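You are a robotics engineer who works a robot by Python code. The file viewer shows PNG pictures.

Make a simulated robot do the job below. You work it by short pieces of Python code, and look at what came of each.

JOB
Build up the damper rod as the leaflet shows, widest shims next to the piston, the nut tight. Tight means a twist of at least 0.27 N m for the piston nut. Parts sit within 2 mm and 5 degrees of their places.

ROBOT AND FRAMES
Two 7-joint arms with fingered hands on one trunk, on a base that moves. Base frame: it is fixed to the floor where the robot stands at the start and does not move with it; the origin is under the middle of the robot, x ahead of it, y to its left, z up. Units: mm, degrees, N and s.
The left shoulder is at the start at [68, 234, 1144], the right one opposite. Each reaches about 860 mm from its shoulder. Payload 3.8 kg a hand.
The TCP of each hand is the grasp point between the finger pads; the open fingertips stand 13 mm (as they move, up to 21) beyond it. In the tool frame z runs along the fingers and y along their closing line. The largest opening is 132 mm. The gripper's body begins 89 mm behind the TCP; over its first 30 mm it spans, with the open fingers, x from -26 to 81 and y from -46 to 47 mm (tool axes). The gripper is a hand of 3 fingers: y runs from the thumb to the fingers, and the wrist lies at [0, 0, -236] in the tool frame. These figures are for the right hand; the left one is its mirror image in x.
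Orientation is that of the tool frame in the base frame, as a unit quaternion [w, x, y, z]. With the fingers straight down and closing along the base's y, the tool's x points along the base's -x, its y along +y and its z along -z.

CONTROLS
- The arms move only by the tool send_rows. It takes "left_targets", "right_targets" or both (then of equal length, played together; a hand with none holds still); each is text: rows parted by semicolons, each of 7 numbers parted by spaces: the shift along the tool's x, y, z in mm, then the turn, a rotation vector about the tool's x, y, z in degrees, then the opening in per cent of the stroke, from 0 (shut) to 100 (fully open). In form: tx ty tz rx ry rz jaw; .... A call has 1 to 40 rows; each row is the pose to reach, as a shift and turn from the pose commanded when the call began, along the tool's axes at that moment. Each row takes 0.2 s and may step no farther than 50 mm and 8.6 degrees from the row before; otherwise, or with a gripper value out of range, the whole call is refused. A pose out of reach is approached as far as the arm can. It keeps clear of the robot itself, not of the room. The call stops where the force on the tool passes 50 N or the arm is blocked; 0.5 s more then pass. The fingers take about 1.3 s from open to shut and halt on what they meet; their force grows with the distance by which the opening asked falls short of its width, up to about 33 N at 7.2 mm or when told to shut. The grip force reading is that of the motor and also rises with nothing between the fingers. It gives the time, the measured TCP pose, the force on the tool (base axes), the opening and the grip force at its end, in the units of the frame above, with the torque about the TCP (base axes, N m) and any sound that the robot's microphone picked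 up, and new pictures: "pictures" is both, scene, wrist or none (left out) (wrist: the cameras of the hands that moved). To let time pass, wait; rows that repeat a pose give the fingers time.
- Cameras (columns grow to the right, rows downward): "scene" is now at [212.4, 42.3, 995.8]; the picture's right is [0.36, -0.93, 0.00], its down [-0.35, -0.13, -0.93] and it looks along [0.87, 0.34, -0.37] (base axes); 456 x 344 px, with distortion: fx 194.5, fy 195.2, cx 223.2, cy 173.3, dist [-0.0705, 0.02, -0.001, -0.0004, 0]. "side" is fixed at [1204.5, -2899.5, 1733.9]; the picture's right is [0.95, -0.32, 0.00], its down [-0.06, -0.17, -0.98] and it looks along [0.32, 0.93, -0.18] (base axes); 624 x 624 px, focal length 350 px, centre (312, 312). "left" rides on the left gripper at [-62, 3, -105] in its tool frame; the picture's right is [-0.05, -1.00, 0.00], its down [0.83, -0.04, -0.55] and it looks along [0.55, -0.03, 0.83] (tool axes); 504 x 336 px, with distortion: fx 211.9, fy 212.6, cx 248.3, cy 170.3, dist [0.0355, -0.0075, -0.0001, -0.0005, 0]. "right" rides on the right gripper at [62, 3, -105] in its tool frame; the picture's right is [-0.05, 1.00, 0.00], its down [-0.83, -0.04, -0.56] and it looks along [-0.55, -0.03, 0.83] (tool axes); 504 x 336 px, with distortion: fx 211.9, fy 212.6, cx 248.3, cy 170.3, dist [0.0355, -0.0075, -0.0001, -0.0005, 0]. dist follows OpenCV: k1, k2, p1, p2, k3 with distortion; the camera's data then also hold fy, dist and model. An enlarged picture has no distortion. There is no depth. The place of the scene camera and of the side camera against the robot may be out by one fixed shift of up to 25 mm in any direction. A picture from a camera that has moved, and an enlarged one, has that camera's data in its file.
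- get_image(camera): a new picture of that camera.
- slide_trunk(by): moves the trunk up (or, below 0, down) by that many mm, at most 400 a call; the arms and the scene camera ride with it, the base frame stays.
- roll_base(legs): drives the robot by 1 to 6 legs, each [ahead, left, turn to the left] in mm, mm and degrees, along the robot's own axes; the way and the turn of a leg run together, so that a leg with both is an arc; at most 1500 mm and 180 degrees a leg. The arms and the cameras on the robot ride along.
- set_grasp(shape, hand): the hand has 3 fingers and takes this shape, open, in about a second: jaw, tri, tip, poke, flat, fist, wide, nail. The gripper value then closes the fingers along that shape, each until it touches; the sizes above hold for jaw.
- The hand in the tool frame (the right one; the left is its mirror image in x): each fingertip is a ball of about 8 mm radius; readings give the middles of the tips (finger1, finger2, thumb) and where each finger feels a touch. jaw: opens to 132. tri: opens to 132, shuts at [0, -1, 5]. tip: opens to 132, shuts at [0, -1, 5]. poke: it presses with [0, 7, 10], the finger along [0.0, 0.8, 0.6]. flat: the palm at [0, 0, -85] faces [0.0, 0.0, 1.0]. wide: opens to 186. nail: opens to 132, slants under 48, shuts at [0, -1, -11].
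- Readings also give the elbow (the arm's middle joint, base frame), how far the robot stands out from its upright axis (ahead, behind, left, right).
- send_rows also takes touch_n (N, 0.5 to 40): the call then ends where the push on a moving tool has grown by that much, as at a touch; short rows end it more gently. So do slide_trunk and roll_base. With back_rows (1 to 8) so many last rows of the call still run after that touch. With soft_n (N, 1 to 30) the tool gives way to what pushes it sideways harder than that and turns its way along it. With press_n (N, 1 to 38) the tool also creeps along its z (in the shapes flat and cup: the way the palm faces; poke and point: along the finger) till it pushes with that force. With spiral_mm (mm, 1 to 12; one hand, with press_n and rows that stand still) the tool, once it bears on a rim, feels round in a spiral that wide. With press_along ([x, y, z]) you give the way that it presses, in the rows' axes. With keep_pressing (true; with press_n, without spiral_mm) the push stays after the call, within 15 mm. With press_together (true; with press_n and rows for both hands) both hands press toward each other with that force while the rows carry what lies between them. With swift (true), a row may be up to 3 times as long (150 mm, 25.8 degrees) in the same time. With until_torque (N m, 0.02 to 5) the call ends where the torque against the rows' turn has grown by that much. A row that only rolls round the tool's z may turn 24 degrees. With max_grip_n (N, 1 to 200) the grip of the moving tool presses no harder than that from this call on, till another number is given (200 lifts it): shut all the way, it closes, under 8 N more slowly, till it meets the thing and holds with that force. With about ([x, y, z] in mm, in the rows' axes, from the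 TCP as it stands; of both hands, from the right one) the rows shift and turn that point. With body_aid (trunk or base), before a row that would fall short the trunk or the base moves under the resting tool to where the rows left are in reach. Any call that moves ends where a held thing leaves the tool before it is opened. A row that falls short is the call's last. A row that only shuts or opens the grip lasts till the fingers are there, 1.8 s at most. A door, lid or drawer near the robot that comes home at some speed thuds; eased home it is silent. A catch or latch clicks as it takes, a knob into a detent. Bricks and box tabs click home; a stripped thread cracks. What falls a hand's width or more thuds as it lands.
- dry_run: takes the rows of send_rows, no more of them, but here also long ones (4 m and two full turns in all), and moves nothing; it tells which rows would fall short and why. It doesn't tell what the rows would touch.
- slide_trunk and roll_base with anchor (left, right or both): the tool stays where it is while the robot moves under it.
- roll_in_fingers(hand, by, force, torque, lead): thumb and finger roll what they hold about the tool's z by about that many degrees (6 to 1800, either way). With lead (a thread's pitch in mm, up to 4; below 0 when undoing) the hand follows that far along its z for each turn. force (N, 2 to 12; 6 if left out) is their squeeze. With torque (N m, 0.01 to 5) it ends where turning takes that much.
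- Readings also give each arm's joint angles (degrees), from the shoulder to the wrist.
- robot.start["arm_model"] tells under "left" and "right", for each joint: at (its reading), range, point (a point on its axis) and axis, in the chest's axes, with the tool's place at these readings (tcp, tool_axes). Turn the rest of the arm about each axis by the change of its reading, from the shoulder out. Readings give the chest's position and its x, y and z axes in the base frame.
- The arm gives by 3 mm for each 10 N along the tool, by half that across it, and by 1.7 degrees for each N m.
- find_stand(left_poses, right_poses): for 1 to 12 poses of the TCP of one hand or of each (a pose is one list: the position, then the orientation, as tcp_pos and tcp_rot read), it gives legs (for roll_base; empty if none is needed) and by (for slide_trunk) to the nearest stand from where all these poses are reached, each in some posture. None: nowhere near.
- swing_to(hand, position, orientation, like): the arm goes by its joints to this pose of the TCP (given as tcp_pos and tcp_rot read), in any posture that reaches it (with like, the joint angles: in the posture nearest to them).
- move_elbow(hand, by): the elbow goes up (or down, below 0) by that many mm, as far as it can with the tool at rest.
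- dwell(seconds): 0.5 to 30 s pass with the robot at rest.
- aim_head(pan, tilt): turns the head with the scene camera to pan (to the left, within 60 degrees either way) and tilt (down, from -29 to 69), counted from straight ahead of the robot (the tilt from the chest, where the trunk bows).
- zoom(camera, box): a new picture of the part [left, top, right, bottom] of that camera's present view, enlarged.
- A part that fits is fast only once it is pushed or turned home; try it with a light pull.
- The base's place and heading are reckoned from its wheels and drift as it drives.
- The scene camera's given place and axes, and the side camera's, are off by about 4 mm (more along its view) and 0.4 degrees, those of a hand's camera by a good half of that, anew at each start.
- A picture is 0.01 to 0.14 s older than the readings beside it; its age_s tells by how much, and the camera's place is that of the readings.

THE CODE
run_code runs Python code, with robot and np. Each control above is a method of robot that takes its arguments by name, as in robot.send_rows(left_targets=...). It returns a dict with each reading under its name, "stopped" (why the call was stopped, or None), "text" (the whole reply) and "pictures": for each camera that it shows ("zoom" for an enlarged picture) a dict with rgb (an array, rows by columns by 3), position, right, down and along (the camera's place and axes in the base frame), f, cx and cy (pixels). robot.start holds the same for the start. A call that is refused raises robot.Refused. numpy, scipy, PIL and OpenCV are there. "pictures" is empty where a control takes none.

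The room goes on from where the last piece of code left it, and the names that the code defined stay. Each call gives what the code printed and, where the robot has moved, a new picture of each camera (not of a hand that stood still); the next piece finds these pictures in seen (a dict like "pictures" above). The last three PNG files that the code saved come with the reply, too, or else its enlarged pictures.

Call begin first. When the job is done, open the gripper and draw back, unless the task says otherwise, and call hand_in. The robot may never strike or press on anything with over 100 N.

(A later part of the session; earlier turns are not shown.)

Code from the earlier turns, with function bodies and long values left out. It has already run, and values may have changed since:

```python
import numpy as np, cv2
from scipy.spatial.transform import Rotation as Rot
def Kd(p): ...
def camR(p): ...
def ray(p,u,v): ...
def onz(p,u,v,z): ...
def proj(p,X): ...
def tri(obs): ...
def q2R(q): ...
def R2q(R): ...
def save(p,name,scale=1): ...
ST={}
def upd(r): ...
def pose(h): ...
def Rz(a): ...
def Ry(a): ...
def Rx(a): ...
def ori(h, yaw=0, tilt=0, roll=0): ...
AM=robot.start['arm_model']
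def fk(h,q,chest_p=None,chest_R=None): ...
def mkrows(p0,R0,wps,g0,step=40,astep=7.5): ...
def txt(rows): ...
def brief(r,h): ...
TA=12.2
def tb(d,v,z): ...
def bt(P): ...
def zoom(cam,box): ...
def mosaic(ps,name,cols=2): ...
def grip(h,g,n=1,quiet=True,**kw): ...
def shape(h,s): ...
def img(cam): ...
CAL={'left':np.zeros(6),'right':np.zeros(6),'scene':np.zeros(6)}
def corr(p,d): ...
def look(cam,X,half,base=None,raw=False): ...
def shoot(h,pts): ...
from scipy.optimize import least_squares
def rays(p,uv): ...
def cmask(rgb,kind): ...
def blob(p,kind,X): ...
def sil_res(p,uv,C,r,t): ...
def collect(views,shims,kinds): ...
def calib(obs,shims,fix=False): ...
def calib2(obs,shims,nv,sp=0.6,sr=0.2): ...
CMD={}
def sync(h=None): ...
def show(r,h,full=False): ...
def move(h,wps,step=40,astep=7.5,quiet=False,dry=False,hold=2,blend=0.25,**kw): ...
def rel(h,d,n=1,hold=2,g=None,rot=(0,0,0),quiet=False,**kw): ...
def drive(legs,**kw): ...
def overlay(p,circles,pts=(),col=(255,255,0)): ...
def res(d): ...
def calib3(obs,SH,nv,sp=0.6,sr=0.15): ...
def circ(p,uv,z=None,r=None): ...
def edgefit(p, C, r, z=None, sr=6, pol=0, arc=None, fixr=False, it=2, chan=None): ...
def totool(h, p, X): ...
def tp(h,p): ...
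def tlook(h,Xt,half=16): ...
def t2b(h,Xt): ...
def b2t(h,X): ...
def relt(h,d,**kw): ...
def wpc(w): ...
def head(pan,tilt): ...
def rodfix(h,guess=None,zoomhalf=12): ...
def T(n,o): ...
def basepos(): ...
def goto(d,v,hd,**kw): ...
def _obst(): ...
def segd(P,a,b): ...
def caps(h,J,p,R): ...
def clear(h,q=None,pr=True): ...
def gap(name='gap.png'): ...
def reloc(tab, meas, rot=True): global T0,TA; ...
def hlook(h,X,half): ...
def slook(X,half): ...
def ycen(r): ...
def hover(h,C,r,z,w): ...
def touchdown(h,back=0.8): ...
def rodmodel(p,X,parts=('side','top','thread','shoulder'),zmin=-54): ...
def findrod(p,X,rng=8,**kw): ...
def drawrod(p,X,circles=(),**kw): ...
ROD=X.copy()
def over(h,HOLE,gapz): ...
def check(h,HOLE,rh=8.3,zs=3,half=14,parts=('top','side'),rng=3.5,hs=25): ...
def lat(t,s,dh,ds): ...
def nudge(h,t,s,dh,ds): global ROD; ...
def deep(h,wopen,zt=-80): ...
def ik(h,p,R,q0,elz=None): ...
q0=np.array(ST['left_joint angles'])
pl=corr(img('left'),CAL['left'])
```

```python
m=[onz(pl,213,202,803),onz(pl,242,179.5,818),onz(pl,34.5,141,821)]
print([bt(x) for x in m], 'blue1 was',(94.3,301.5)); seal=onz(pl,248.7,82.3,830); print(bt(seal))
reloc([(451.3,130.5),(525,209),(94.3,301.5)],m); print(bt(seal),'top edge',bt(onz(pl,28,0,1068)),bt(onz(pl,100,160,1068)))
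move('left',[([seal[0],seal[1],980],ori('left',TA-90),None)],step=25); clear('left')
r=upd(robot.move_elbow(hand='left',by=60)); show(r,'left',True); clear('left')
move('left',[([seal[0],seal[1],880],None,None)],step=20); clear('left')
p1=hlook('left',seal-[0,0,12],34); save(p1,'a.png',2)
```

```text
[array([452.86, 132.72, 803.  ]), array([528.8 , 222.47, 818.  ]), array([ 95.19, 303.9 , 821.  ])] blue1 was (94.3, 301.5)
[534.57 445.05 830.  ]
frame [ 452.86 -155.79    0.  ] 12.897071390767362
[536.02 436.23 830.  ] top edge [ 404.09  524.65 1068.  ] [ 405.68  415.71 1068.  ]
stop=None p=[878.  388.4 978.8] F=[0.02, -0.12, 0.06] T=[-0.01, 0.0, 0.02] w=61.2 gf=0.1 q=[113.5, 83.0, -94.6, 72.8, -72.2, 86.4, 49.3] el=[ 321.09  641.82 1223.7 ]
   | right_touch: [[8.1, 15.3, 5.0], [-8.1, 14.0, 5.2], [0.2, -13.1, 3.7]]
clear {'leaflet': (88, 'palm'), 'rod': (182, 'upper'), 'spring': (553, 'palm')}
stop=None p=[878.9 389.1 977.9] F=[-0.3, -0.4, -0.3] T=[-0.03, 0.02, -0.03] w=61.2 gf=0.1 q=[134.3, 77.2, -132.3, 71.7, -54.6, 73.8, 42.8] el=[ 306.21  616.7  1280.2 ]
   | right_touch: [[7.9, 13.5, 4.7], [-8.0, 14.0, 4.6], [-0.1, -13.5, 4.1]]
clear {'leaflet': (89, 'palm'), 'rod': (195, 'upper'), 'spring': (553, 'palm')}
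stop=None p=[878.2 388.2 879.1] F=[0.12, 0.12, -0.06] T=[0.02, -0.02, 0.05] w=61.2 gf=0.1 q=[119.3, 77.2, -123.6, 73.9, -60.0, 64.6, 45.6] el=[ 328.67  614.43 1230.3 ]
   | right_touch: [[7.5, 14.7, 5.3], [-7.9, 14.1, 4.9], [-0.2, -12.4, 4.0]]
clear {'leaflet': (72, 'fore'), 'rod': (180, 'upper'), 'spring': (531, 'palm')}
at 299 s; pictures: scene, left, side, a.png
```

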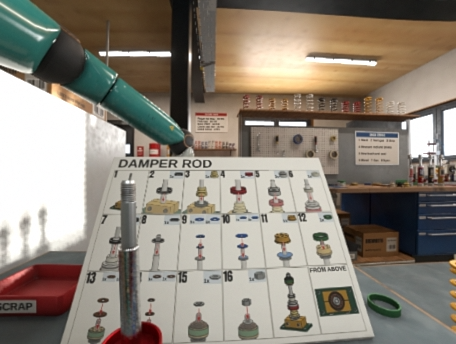

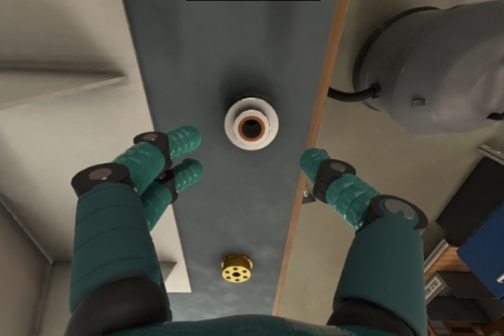

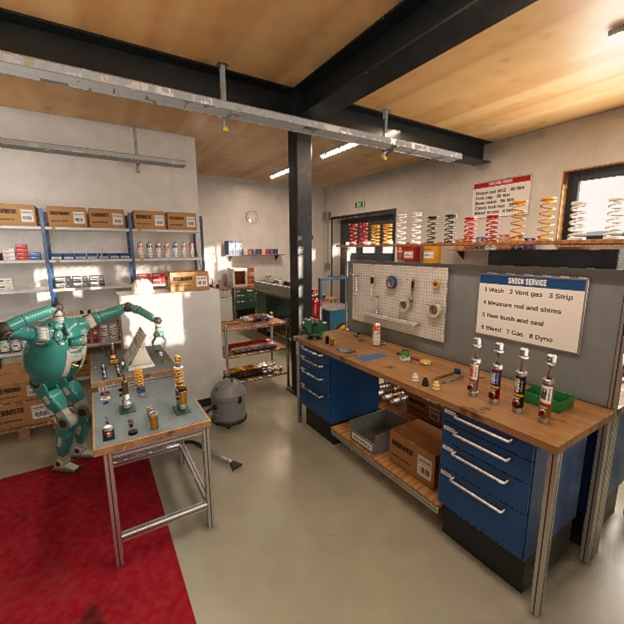

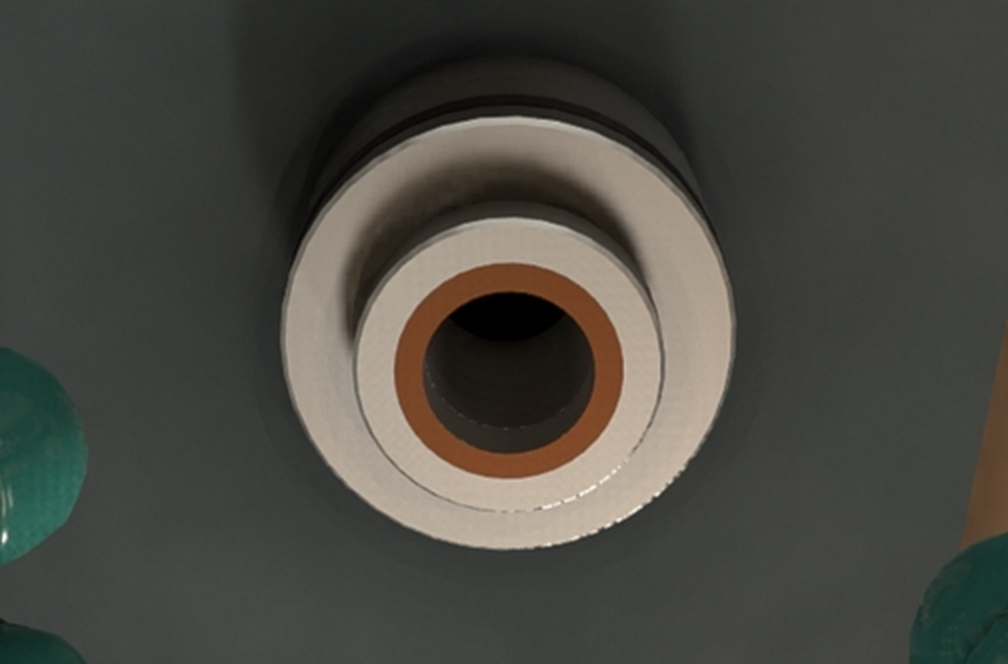

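```python
for z in (826,829,832):
    C,rr=circ(p1,np.array([(423,372),(595,372),(510,292),(509,453)])/2,z); C,rr,q=edgefit(p1,C,rr,sr=3,pol=1); print('bore',z,C,rr,q)
for z in (818,821,824):
    C,rr=circ(p1,np.array([(281,335),(736,335),(510,549),(510,115)])/2,z); C,rr,q=edgefit(p1,C,rr,sr=3,pol=-1,arc=[(180,360)]); print('body',z,C,rr,q)
print('bottom near edge',onz(p1,255,29,801), onz(p1,255,170.5,801))
C,rr,q=edgefit(p1,C-[0,0,2],22.5,sr=8,pol=-1,arc=[(180,360)],it=3)
hover('left',C,22.5,850,60); clear('left')
p2=hlook('left',C-[0,0,5],32); C2,rr,q=edgefit(p2,C,22.5,sr=14,pol=-1,arc=[(180,360)],it=3); print(C2,rr,q,b2t('left',C2))
save(overlay(p2,[(C2,rr),([C2[0],C2[1],801],rr)]),'a.png',2)
```

```text
bore 826 [878.69 387.81 826.  ] 8.47533883680904 1.0
bore 829 [878.31 389.01 829.  ] 8.31928406616599 1.0
bore 832 [877.94 390.22 832.  ] 8.1639901807696 1.0
body 818 [878.9  387.02 818.  ] 22.840764391826603 0.91
body 821 [878.53 388.24 821.  ] 22.48288524561712 0.93
body 824 [878.19 389.35 824.  ] 22.04359499354968 0.96
bottom near edge [872.45 410.95 801.  ] [880.96 381.6  801.  ]
clear {'leaflet': (56, 'fore'), 'rod': (175, 'upper'), 'spring': (530, 'palm')}
[877.94 387.92 822.  ] 22.16612747429532 0.98 [ 0.49  1.32 28.  ]
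at 300 s; pictures: scene, left, side, a.png
```

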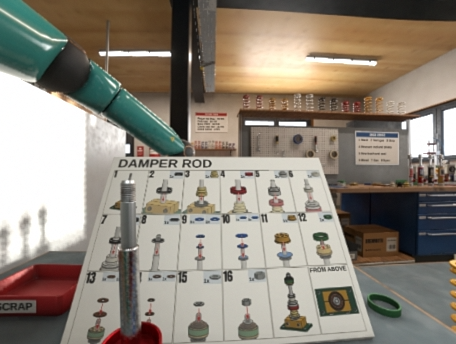

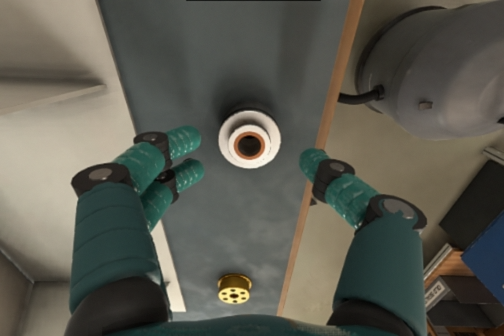

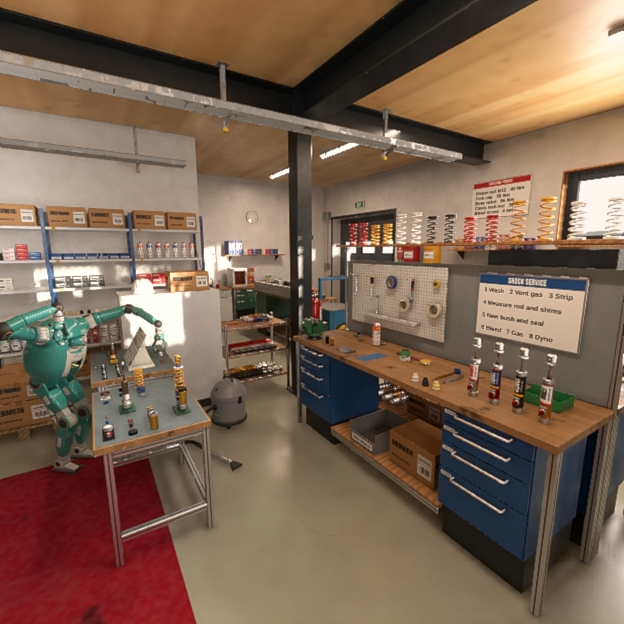

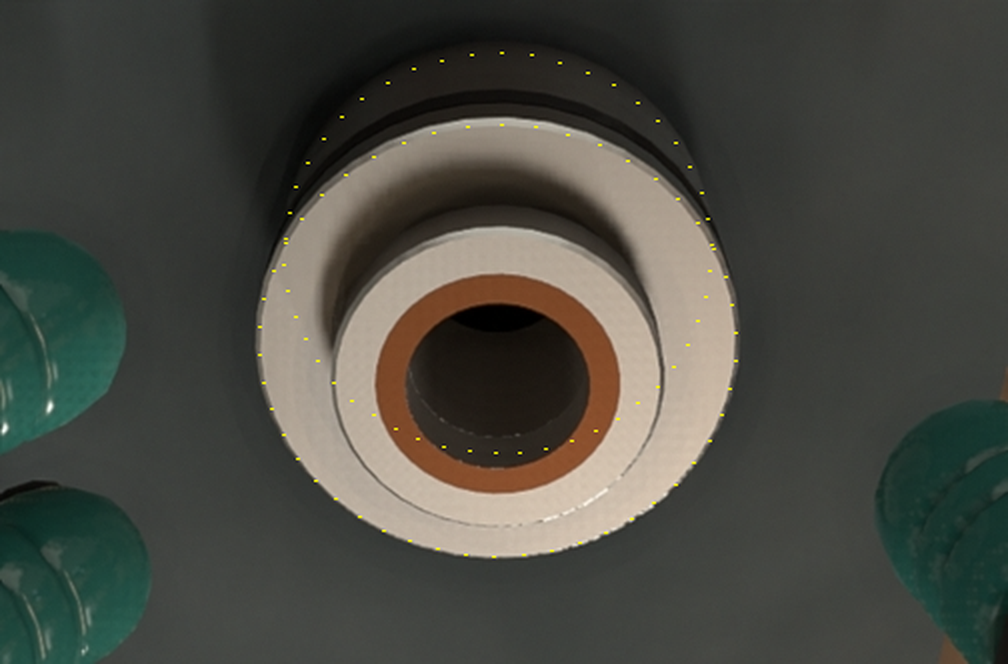

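```python
hover('left',C2,22.3,840,58)
r=rel('left',[0,0,-19],n=6,touch_n=4); cl=clear('left')
assert not r['stopped'] and cl['leaflet'][0]>15
r=grip('left',wpc(28),n=3,max_grip_n=14); show(r,'left')
rel('left',(0,0,30),n=5)
t0=tlook('left',[0,1,6],30)
Bo,rb,q=edgefit(t0,[0,1,-1.5],22.2,sr=12,pol=-1,arc=[(215,325)],it=3); print(Bo,rb,q)
H,hr,q=edgefit(t0,[0,1,-7.5],8.3,sr=12,pol=1,it=3); print(H,hr,q)
save(overlay(t0,[(H,hr),(Bo,rb),([0,1,20.5],22.2)]),'a.png',2)
```

```text
stop=None p=[878.3 388.8 821.6] F=[0.08, -0.31, -0.26] T=[0.02, 0.0, 0.0] w=57.1 gf=0.1
   | right_touch: [[7.7, 14.0, 4.4], [-8.7, 14.2, 4.9], [0.6, -12.4, 4.4]]
clear {'leaflet': (39, 'fore'), 'rod': (169, 'upper'), 'spring': (527, 'palm')}
stop=None p=[878.3 388.9 821.4] F=[-0.09, 0.1, 0.03] T=[-0.02, 0.01, -0.01] w=38.2 gf=14.0
   | left_touch: [[-10.2, 22.0, 5.1], [9.6, 20.9, 4.4], [0.3, -20.6, 4.0]]
   | right_touch: [[7.6, 13.6, 4.5], [-7.5, 14.2, 4.0], [0.5, -13.2, 3.8]]
stop=None p=[879.1 388.6 850.5] F=[-0.59, 0.12, -0.99] T=[-0.01, 0.02, 0.03] w=38.2 gf=14.3
   | left_touch: [[-10.7, 22.3, 4.8], [8.8, 20.8, 5.0], [0.3, -20.8, 3.8]]
   | right_touch: [[7.4, 13.6, 5.2], [-7.9, 13.8, 5.0], [-0.5, -13.5, 4.6]]
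[ 0.09  1.88 -1.5 ] 22.044106982345536 0.96
[-0.28  2.07 -7.5 ] 8.338998593873772 1.0
at 306 s; pictures: scene, left, side, a.png
```

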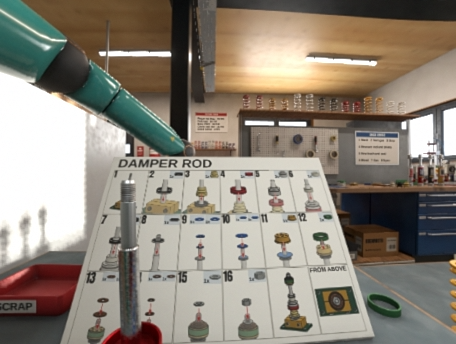

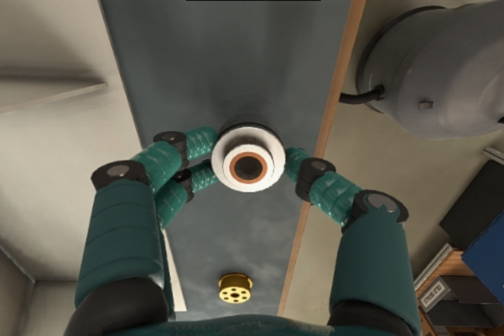

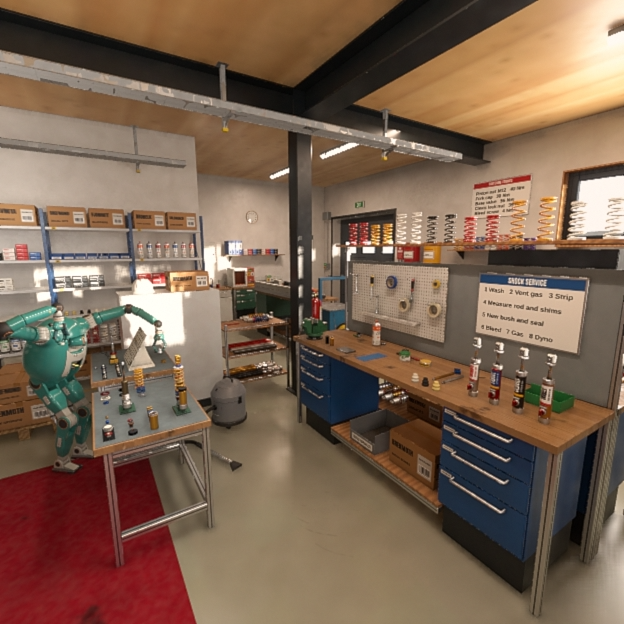

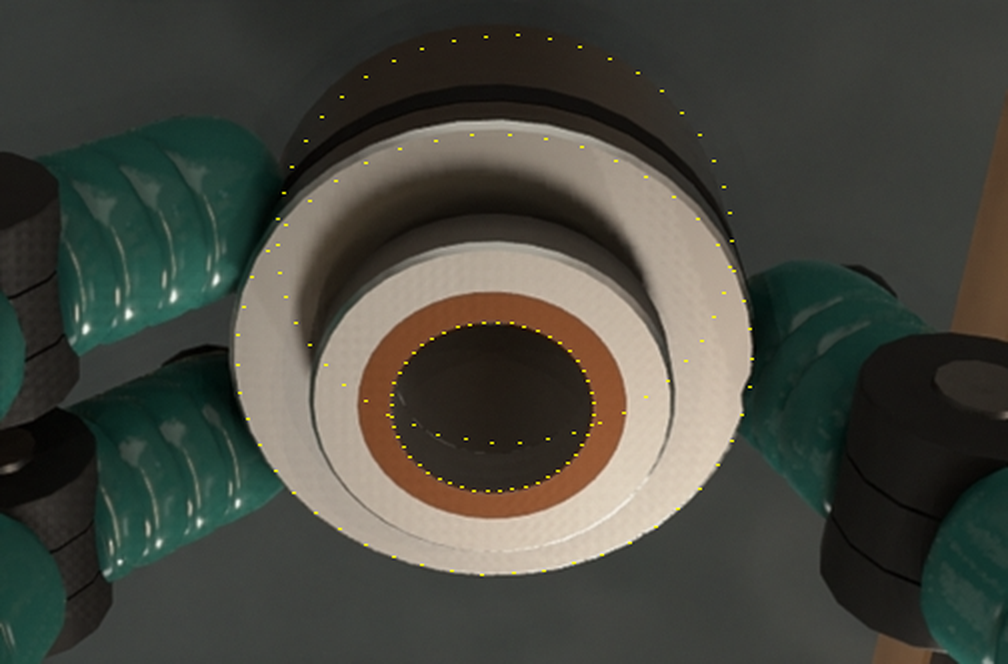

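```python
p=CMD['left'][0]
move('left',[([p[0],p[1],1125],None,None)],step=25,quiet=True); clear('left')
move('left',[(tb(250,460,1125),None,None)],step=30)
drive([[0,0,28],[-20,0,0]])
head(8,8)
ROD=tb(170.5,415.5,1028)
Rg=ori('left',TA-80)
move('left',[(tb(190,480,1090),Rg,None),(ROD-Rg@np.array([-36,1,40.]),None,None)],step=25); clear('left')
t1=hlook('left',ROD-[0,0,15],20); X,sc=findrod(t1,ROD,rng=14); print(bt(X),sc)
save(drawrod(t1,X),'a.png',2)
```

```text
clear {'leaflet': (176, 'palm'), 'rod': (198, 'upper'), 'spring': (610, 'palm')}
stop=None p=[ 595.5  346.3 1126.2] F=[-0.62, -0.35, -0.96] T=[0.02, -0.06, 0.0] w=37.8 gf=13.9 q=[152.0, 102.9, -95.8, 127.3, -53.1, 103.2, 94.2] el=[ 248.03  746.57 1277.3 ]
   | left_touch: [[-9.6, 21.3, 4.4], [8.6, 20.1, 5.1], [0.0, -20.8, 4.4]]
   | right_touch: [[7.7, 14.6, 4.5], [-8.3, 13.7, 4.4], [0.3, -13.2, 3.8]]
base [-196.26  415.99    0.  ] hd -9.7 stop None [369.0, 280.0, 595.0, 601.0]
stop=None p=[ 543.7  255.2 1067.1] F=[0.08, -0.39, -0.92] T=[-0.05, 0.01, 0.02] w=37.7 gf=13.6 q=[144.5, 52.0, -94.7, 110.7, -54.6, 78.5, 101.4] el=[ 162.45  675.68 1348.4 ]
   | left_touch: [[-10.6, 22.5, 5.0], [8.5, 21.0, 5.0], [0.6, -21.0, 4.5]]
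   | right_touch: [[8.0, 13.8, 5.0], [-7.6, 13.7, 5.1], [0.1, -12.8, 4.3]]
clear {'leaflet': (203, 'palm'), 'rod': (128, 'palm'), 'spring': (500, 'palm')}
[ 171.26  412.08 1028.  ] 0.81
at 318 s; pictures: scene, right, left, side, a.png
```

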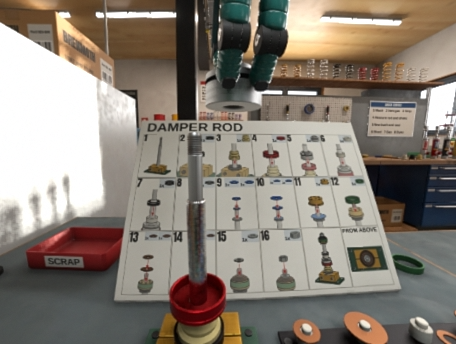

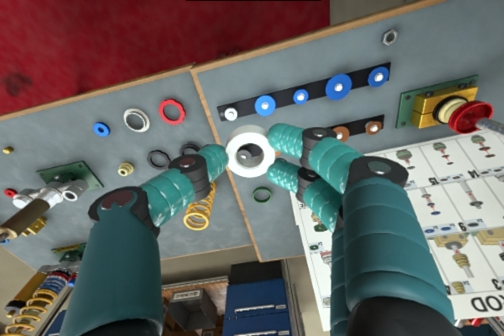

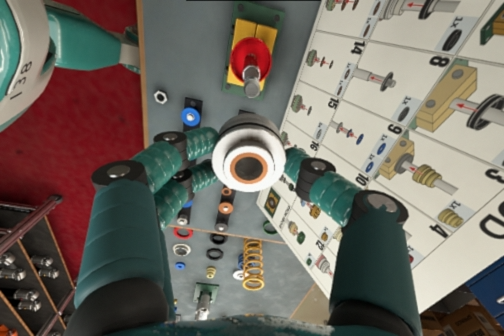

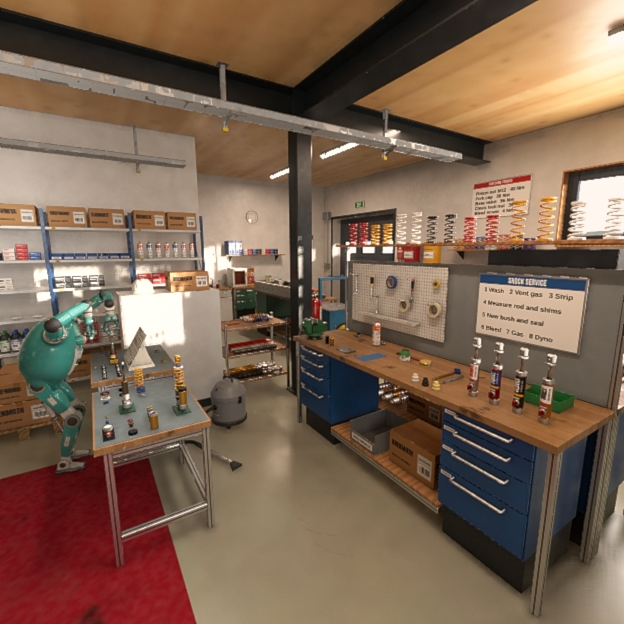

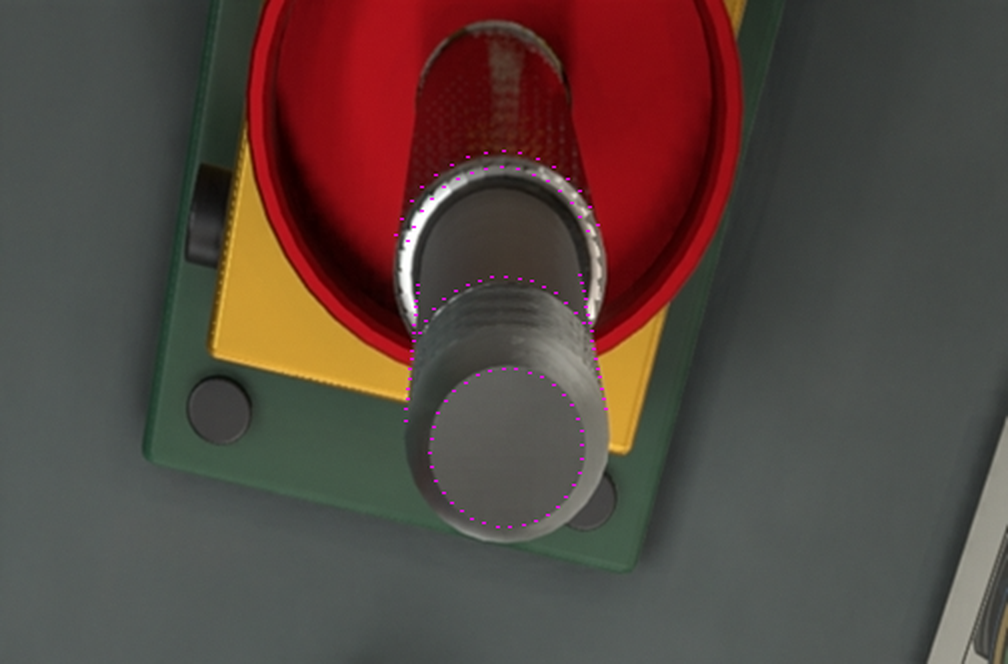

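```python
ROD=X.copy(); reloc([(170.5,415.5)],[ROD],rot=False)
t0=tlook('left',[0,1,6],30); H,hr,q=edgefit(t0,[0,2,-7.5],8.3,sr=12,pol=1,it=3); print(H,hr,q)
HOLE=np.array([-0.3,H[1]-0.3,20.7])
over('left',HOLE,4)
def check2(h,HOLE,rb,zc=-35,half=30,hs=28,rng=3.5,parts=('shoulder','side')):
    Hb=t2b(h,HOLE); t=hlook(h,Hb+[0,0,zc/2],half); X,sc=findrod(t,ROD,rng=rng,parts=parts); s=slook(Hb+[0,0,3],hs)
    print('rod-hole (tool)',(b2t(h,X)-HOLE),sc)
    mosaic([cv2.resize(drawrod(t,X,[(Hb,rb)],parts=parts),None,fx=1.5,fy=1.5,interpolation=cv2.INTER_CUBIC),cv2.resize(np.asarray(s['rgb']),None,fx=1.5,fy=1.5,interpolation=cv2.INTER_CUBIC)],'a.png')
    return t,s,X
t,s,X=check2('left',HOLE,22.5,parts=('shoulder',))
```

```text
frame [ 454.36 -158.95    0.  ] 12.897071390767362
[ 0.02  1.81 -7.5 ] 8.31038013563371 1.0
rod-hole (tool) [-0.26 -1.74  4.  ] 0.97
at 320 s; pictures: scene, left, side, a.png
```

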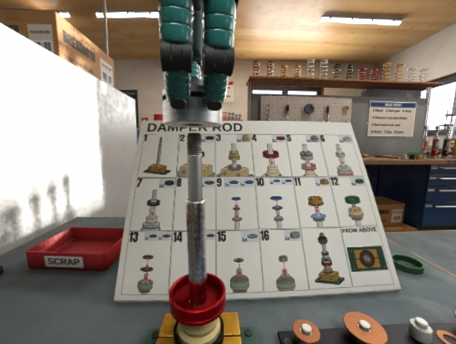

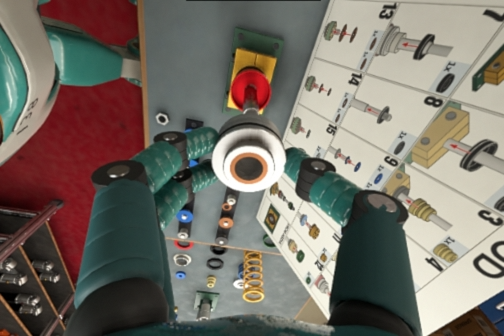

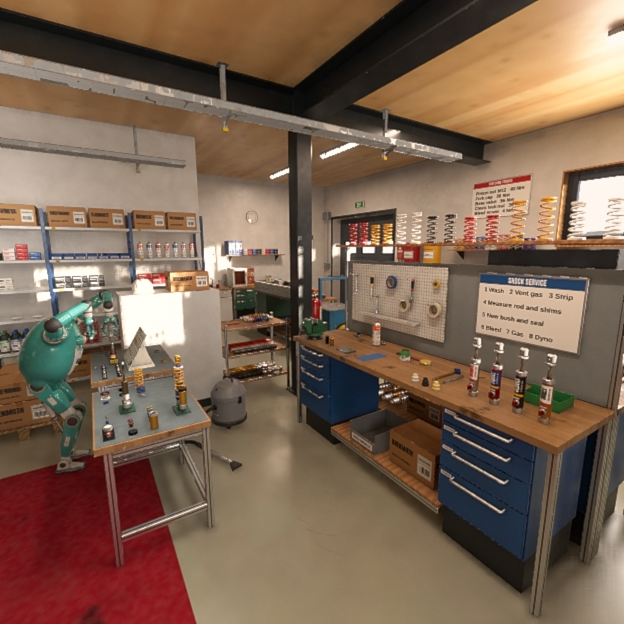

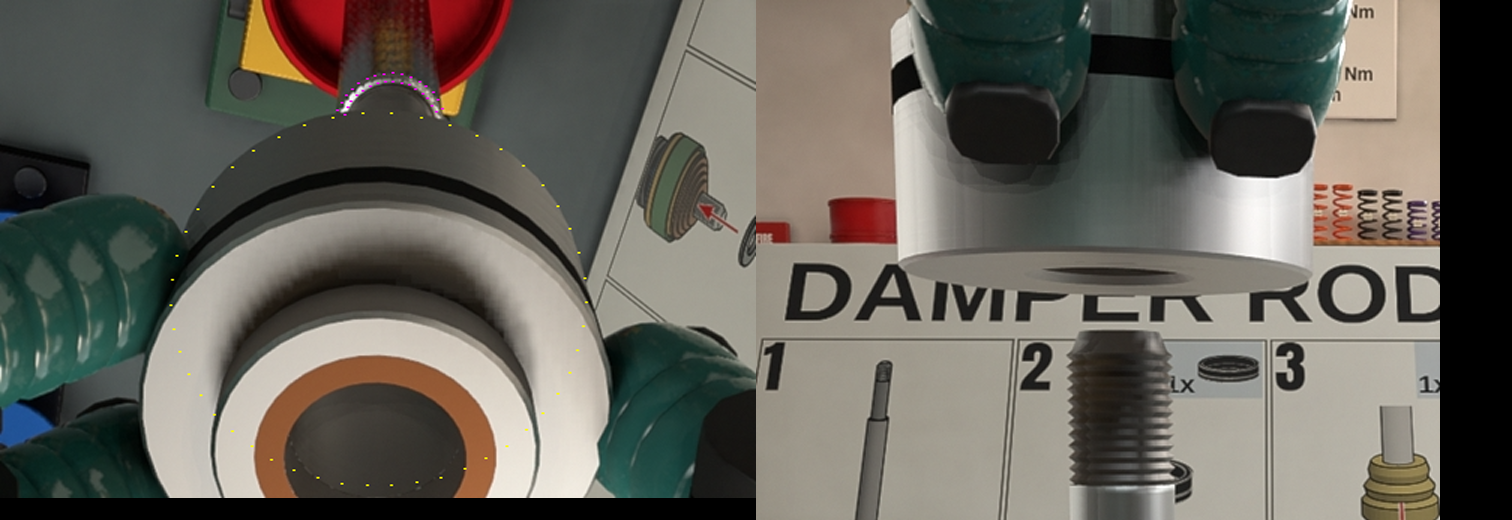

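```python
nudge('left',t,s,1.6,0.7)
r=rel('left',[0,0,-14],n=7,touch_n=3,hold=0,quiet=True); print(r['stopped'])
if not r['stopped']: r=rel('left',[0,0,-43],n=14,touch_n=3,hold=1)
t,s,X=check2('left',HOLE,22.5,zc=40,parts=('top','side'),half=24)
t0=tlook('left',[0,1,-7],15); H,hr,q=edgefit(t0,[0,2,-7.5],11.1,sr=12,pol=1,it=3,arc=[(330,210)]); print(H,hr,q)
```

```text
None
stop=None p=[530.9 285.3 996.6] F=[0.2, -0.3, -0.5] T=[0.0, -0.01, 0.0] w=37.4 gf=14.2
   | left_touch: [[-10.0, 21.7, 5.6], [9.5, 21.6, 5.0], [0.3, -20.9, 4.6]]
   | right_touch: [[7.7, 14.2, 5.4], [-8.1, 14.5, 4.7], [0.3, -13.5, 3.3]]
rod-hole (tool) [ -1.57   0.06 -53.  ] 0.75
[ 0.02  1.78 -7.5 ] 11.071559504297324 1.0
at 325 s; pictures: scene, left, side, a.png
```

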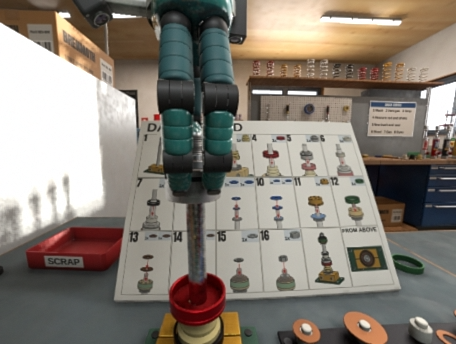

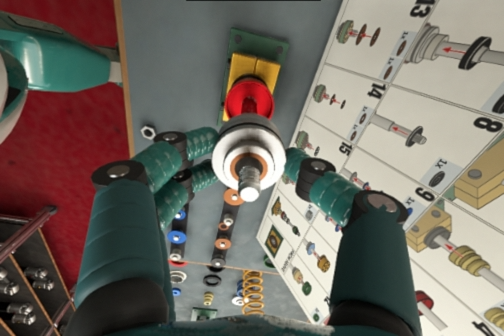

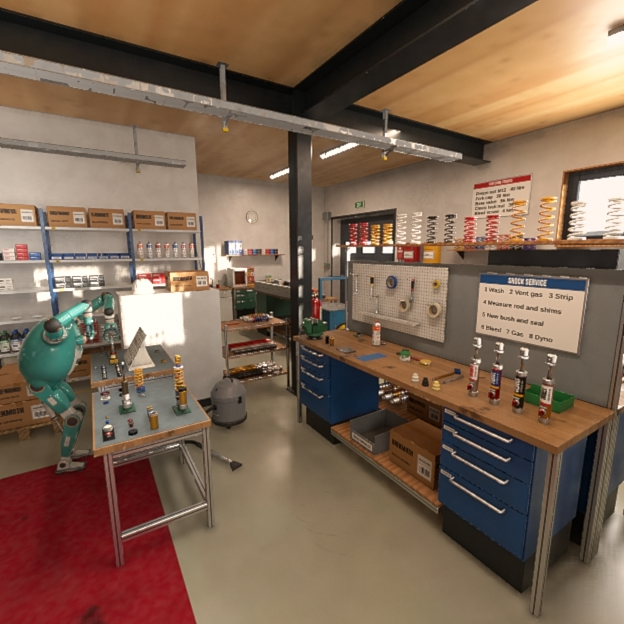

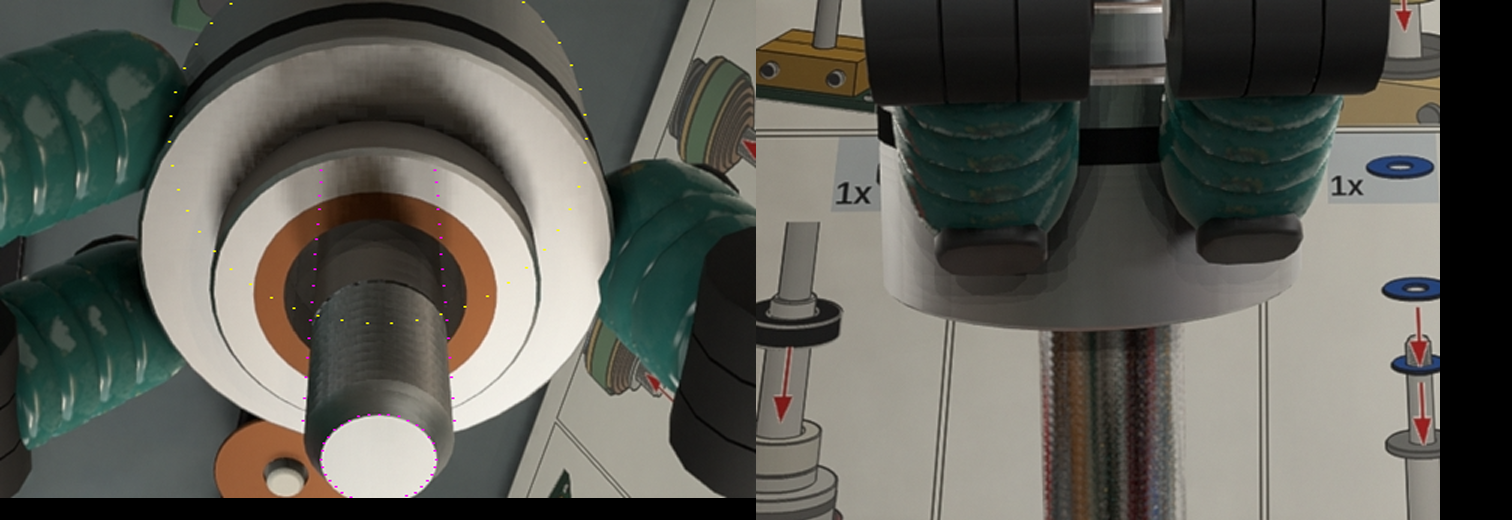

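```python
def enh(a,k=2,g=1.0):
    a=np.asarray(a).astype(np.float32); lo,hi=np.percentile(a,1),np.percentile(a,99.5); a=np.clip((a-lo)/(hi-lo),0,1)**g*255
    return cv2.resize(a.astype(np.uint8),None,fx=k,fy=k,interpolation=cv2.INTER_CUBIC)
def slat(s,u,v):
    # sideways offset (mm, + to the right) of pixel (u,v) at the rod's distance, and its height
    o,w=ray(s,u,v); a=np.r_[(ROD-o)[:2],0]; D=np.linalg.norm(a); a/=D; X=o+w*D/(w@a); return round(float((X-ROD)@np.cross(a,[0,0,1])),2),round(float(X[2]),1)
s=slook(t2b('left',HOLE),26); save(enh(s['rgb'],3,1.3),'a.png')
```

```text
at 325 s; pictures: a.png
```

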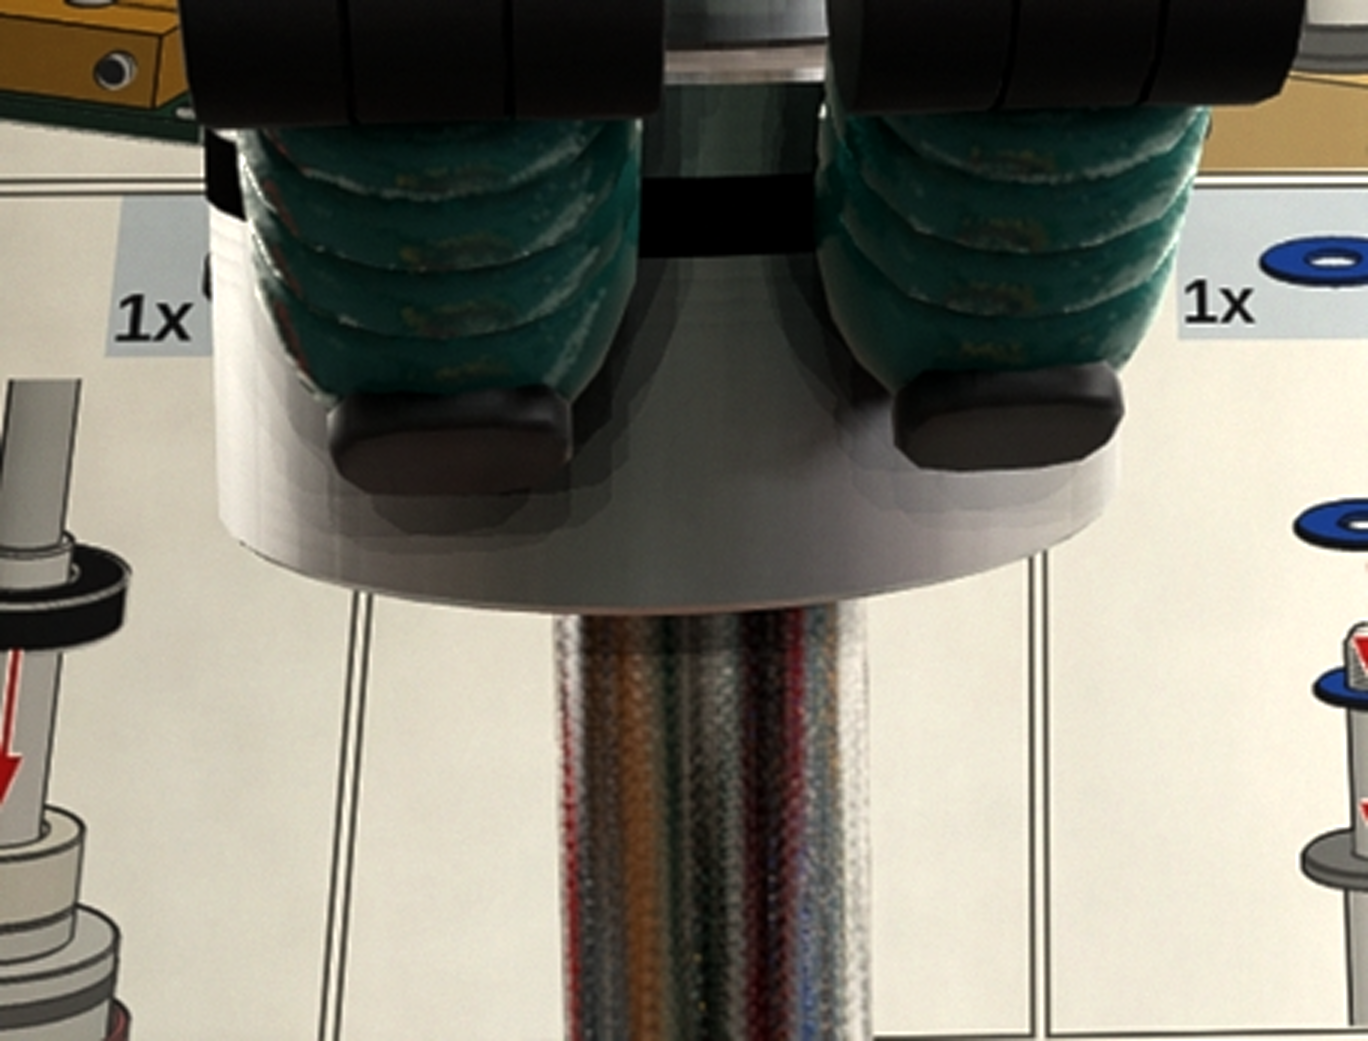

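```python
a=(slat(s,220/3,500/3)[0]+slat(s,1120/3,480/3)[0])/2; b=(slat(s,555/3,620/3)[0]+slat(s,868/3,620/3)[0])/2; print(a,b)
nudge('left',t,s,0.0,(b-a)*0.9)
ok=deep('left',56); print(ok)
s1=slook([ROD[0],ROD[1],890],50); save(s1,'a.png',2)
```

```text
-0.45500000000000007 1.0849999999999995
stop=None p=[531.5 283.7 948.3] F=[-1.28, 2.16, 0.08] T=[0.01, -0.02, 0.0] w=37.4 gf=14.6
   | left_touch: [[-10.3, 21.5, 5.2], [9.4, 20.1, 5.2], [0.4, -20.7, 4.0]]
   | right_touch: [[8.6, 13.4, 4.7], [-8.7, 13.7, 4.2], [0.2, -13.9, 4.5]]
stop=None p=[531.4 283.4 948.1] F=[-0.16, 0.62, 0.08] T=[0.02, -0.01, 0.03] w=55.7 gf=0.1
   | right_touch: [[8.0, 13.4, 5.0], [-8.0, 14.7, 4.0], [0.5, -14.2, 4.4]]
stop=None p=[ 532.6  283.4 1072.8] F=[0.02, 0.62, 0.39] T=[0.0, -0.02, 0.03] w=55.7 gf=0.0
   | right_touch: [[7.5, 14.0, 5.3], [-8.5, 13.9, 4.8], [0.1, -14.1, 3.9]]
True
at 340 s; pictures: scene, left, side, a.png
```

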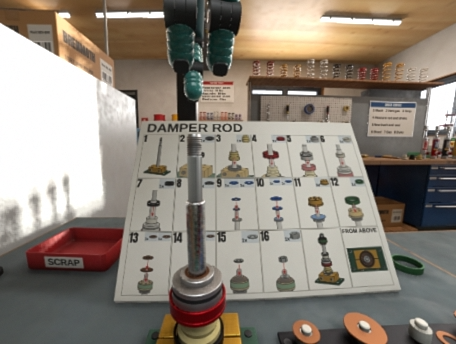

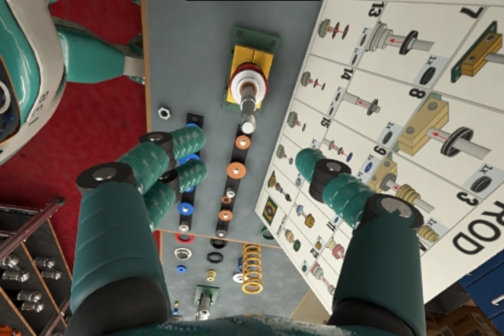

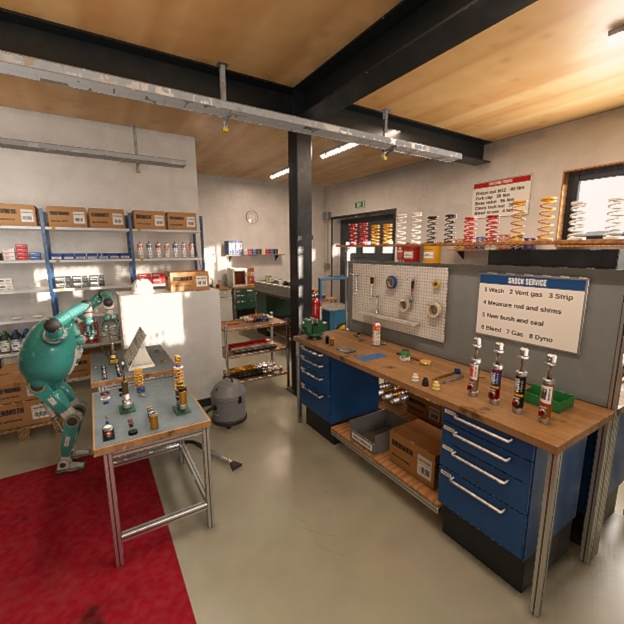

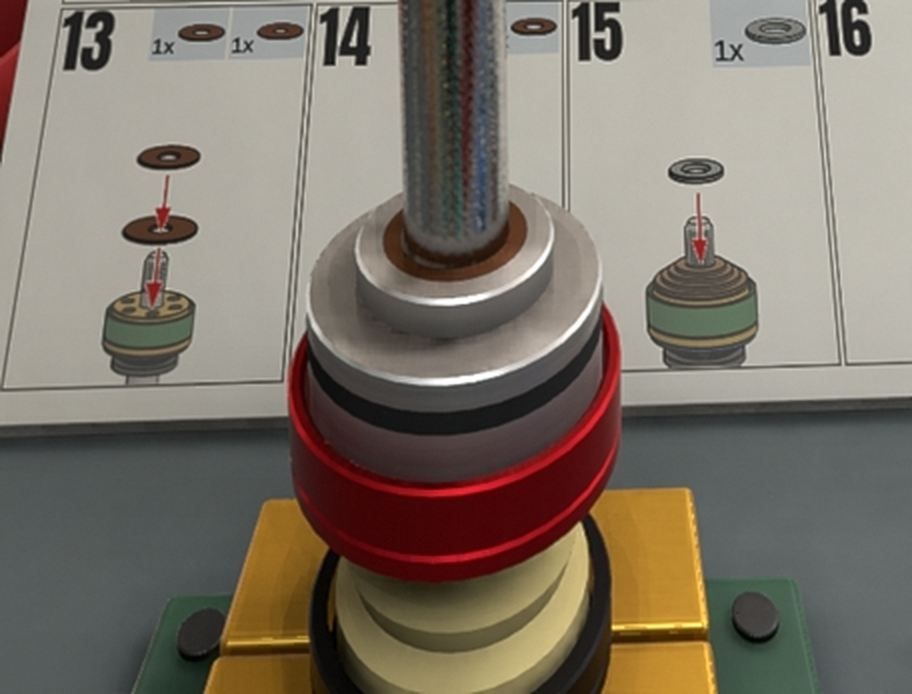

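```python
move('left',[(tb(171,450,1090),None,None),(tb(230,740,1060),ori('left',TA-10),wpc(50))],step=35,quiet=True)
Rg=ori('right',TA+85)
wp=[(tb(150,250,1090),ori('right',TA+50),None),(ROD-Rg@np.array([32,1,32.]),Rg,None)]
move('right',wp,step=25); clear('right')
t1=hlook('right',ROD-[0,0,15],18); X,sc=findrod(t1,ROD,rng=8); print(bt(X),sc)
t0=tlook('right',[0,1,8],22); Ho,ro,q=edgefit(t0,[0,1.3,2.5],15,sr=12,pol=0,arc=[(225,315)],it=3); print(Ho,ro,q)
H,hr,q=edgefit(t0,[0,1.3,3.2],8.3,sr=10,pol=1,it=3,arc=[(10,170)]); print(H,hr,q)
mosaic([drawrod(t1,X),overlay(t0,[(H,hr),(Ho,ro),([H[0],H[1],14.5],15)])],'a.png')
```

```text
stop=None p=[ 527.3  314.8 1058.4] F=[0.03, 0.57, 0.21] T=[-0.03, -0.02, 0.03] w=22.4 gf=6.7 q=[124.4, 27.2, -65.6, 95.2, 107.2, -98.3, -86.8] el=[ 139.42  150.84 1242.7 ]
   | right_touch: [[7.8, 14.3, 4.6], [-8.4, 14.4, 4.8], [0.0, -13.4, 4.2]]
clear {'leaflet': (201, 'palm'), 'rod': (118, 'palm'), 'spring': (364, 'elbow')}
[ 173.12  416.44 1028.  ] 0.74
[-0.29  0.94  2.5 ] 14.44373595400009 1.0
[0.29 0.77 3.2 ] 8.522856512653869 0.79
at 347 s; pictures: scene, right, left, side, a.png
```

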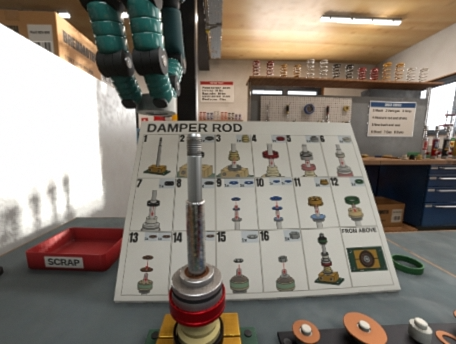

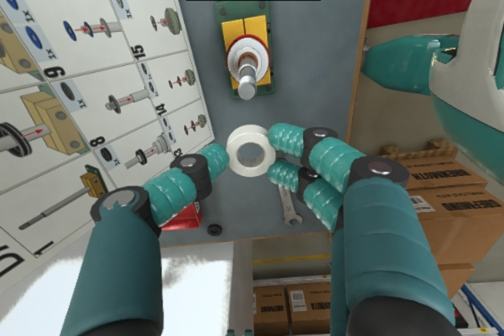

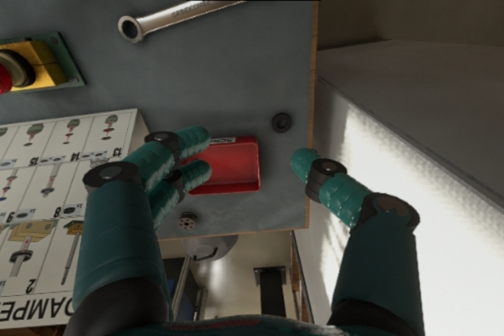

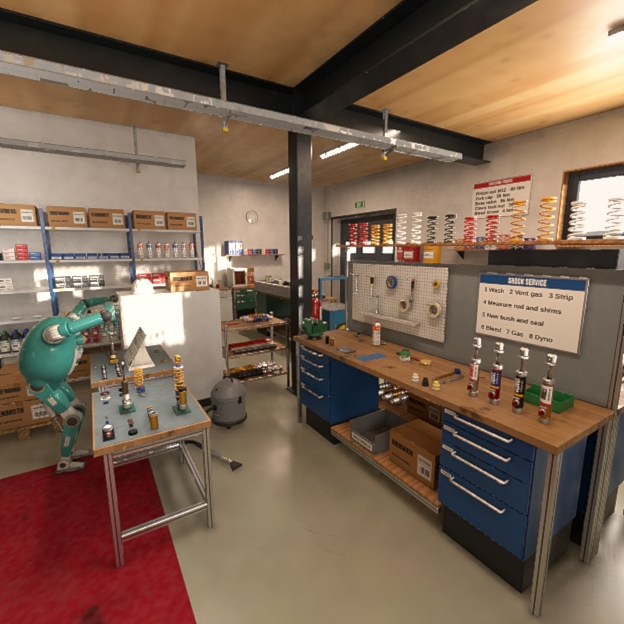

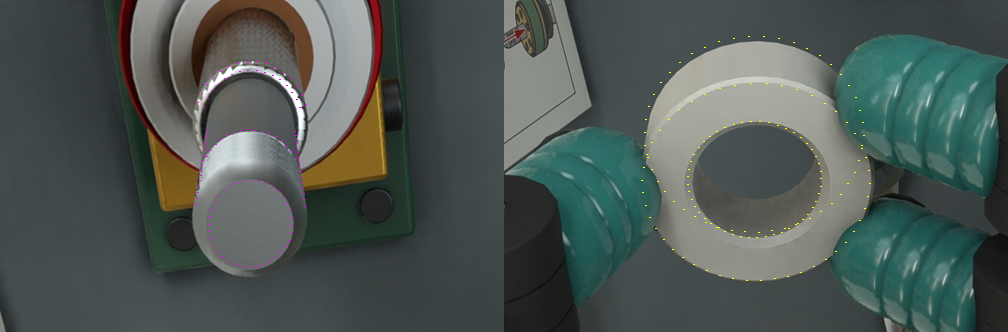

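```python
ROD=X.copy(); HOLE=np.array([-0.1,0.8,14.3])
over('right',HOLE,4)
t,s,X=check2('right',HOLE,15,zc=-20,half=24,parts=('shoulder',))
```

```text
rod-hole (tool) [-0.93  0.04  4.  ] 1.0
at 348 s; pictures: scene, right, side, a.png
```

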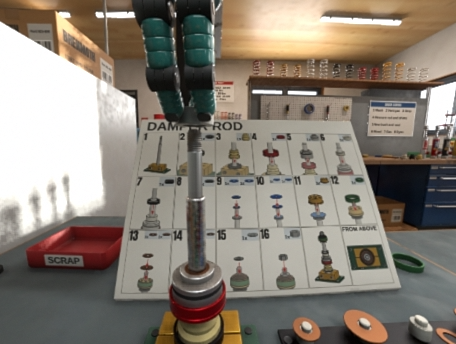

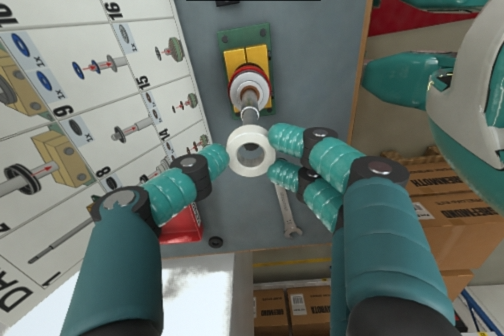

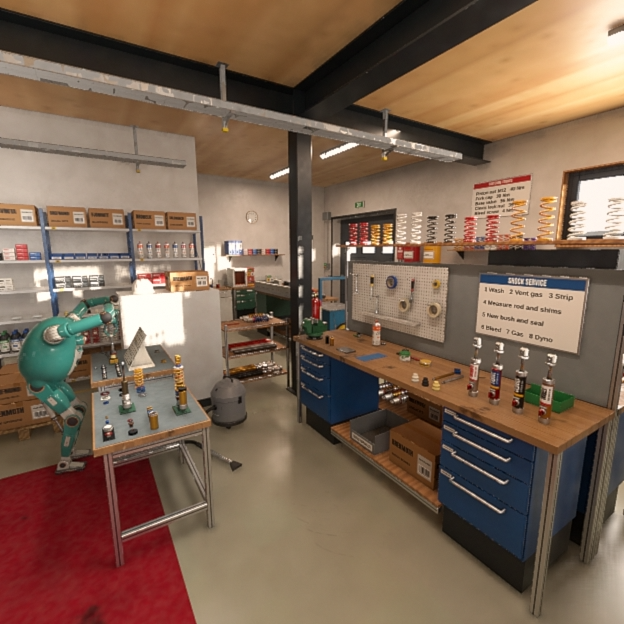

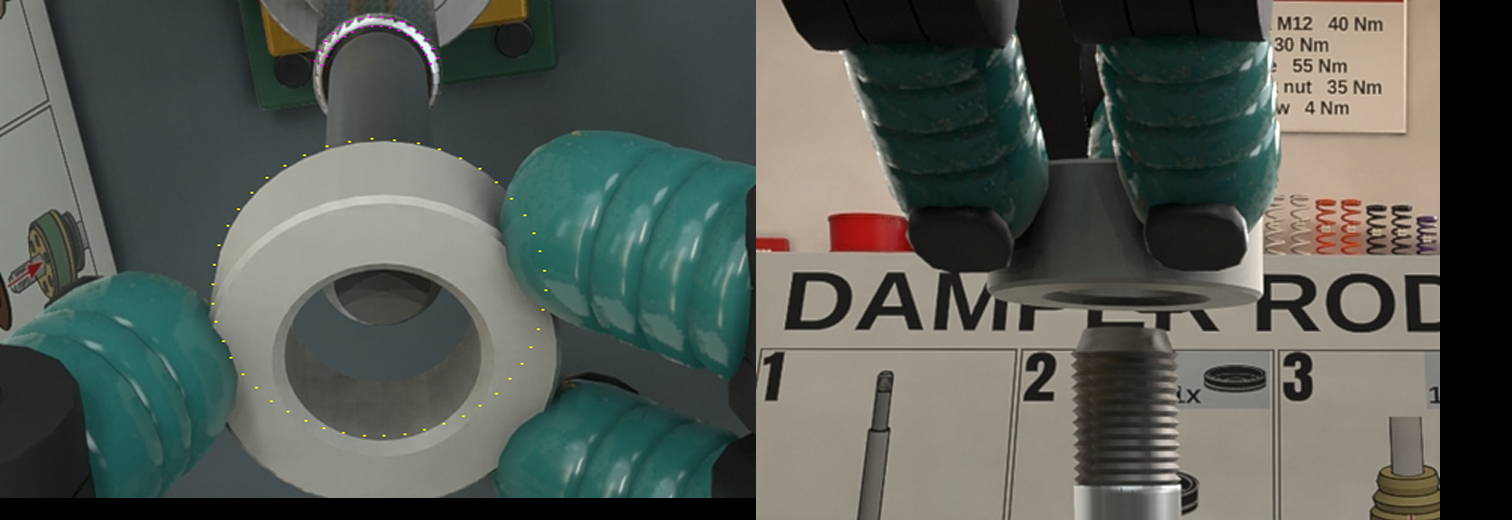

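```python
r=rel('right',[0,0,-12],n=6,touch_n=3,hold=0,quiet=True); print(r['stopped'])
if not r['stopped']: r=rel('right',[0,0,-42],n=14,touch_n=3,hold=1)
t,s,X=check2('right',HOLE,15,zc=20,half=20,parts=('thread','side'))
```

```text
None
stop=None p=[532.3 284.8 992.2] F=[-0.1, 0.0, 0.6] T=[0.0, 0.0, -0.02] w=22.4 gf=6.8
   | right_touch: [[8.3, 15.1, 5.1], [-8.2, 13.8, 5.4], [0.0, -12.9, 3.8]]
rod-hole (tool) [ -0.15   0.96 -50.  ] 0.75
at 353 s; pictures: scene, right, side, a.png
```

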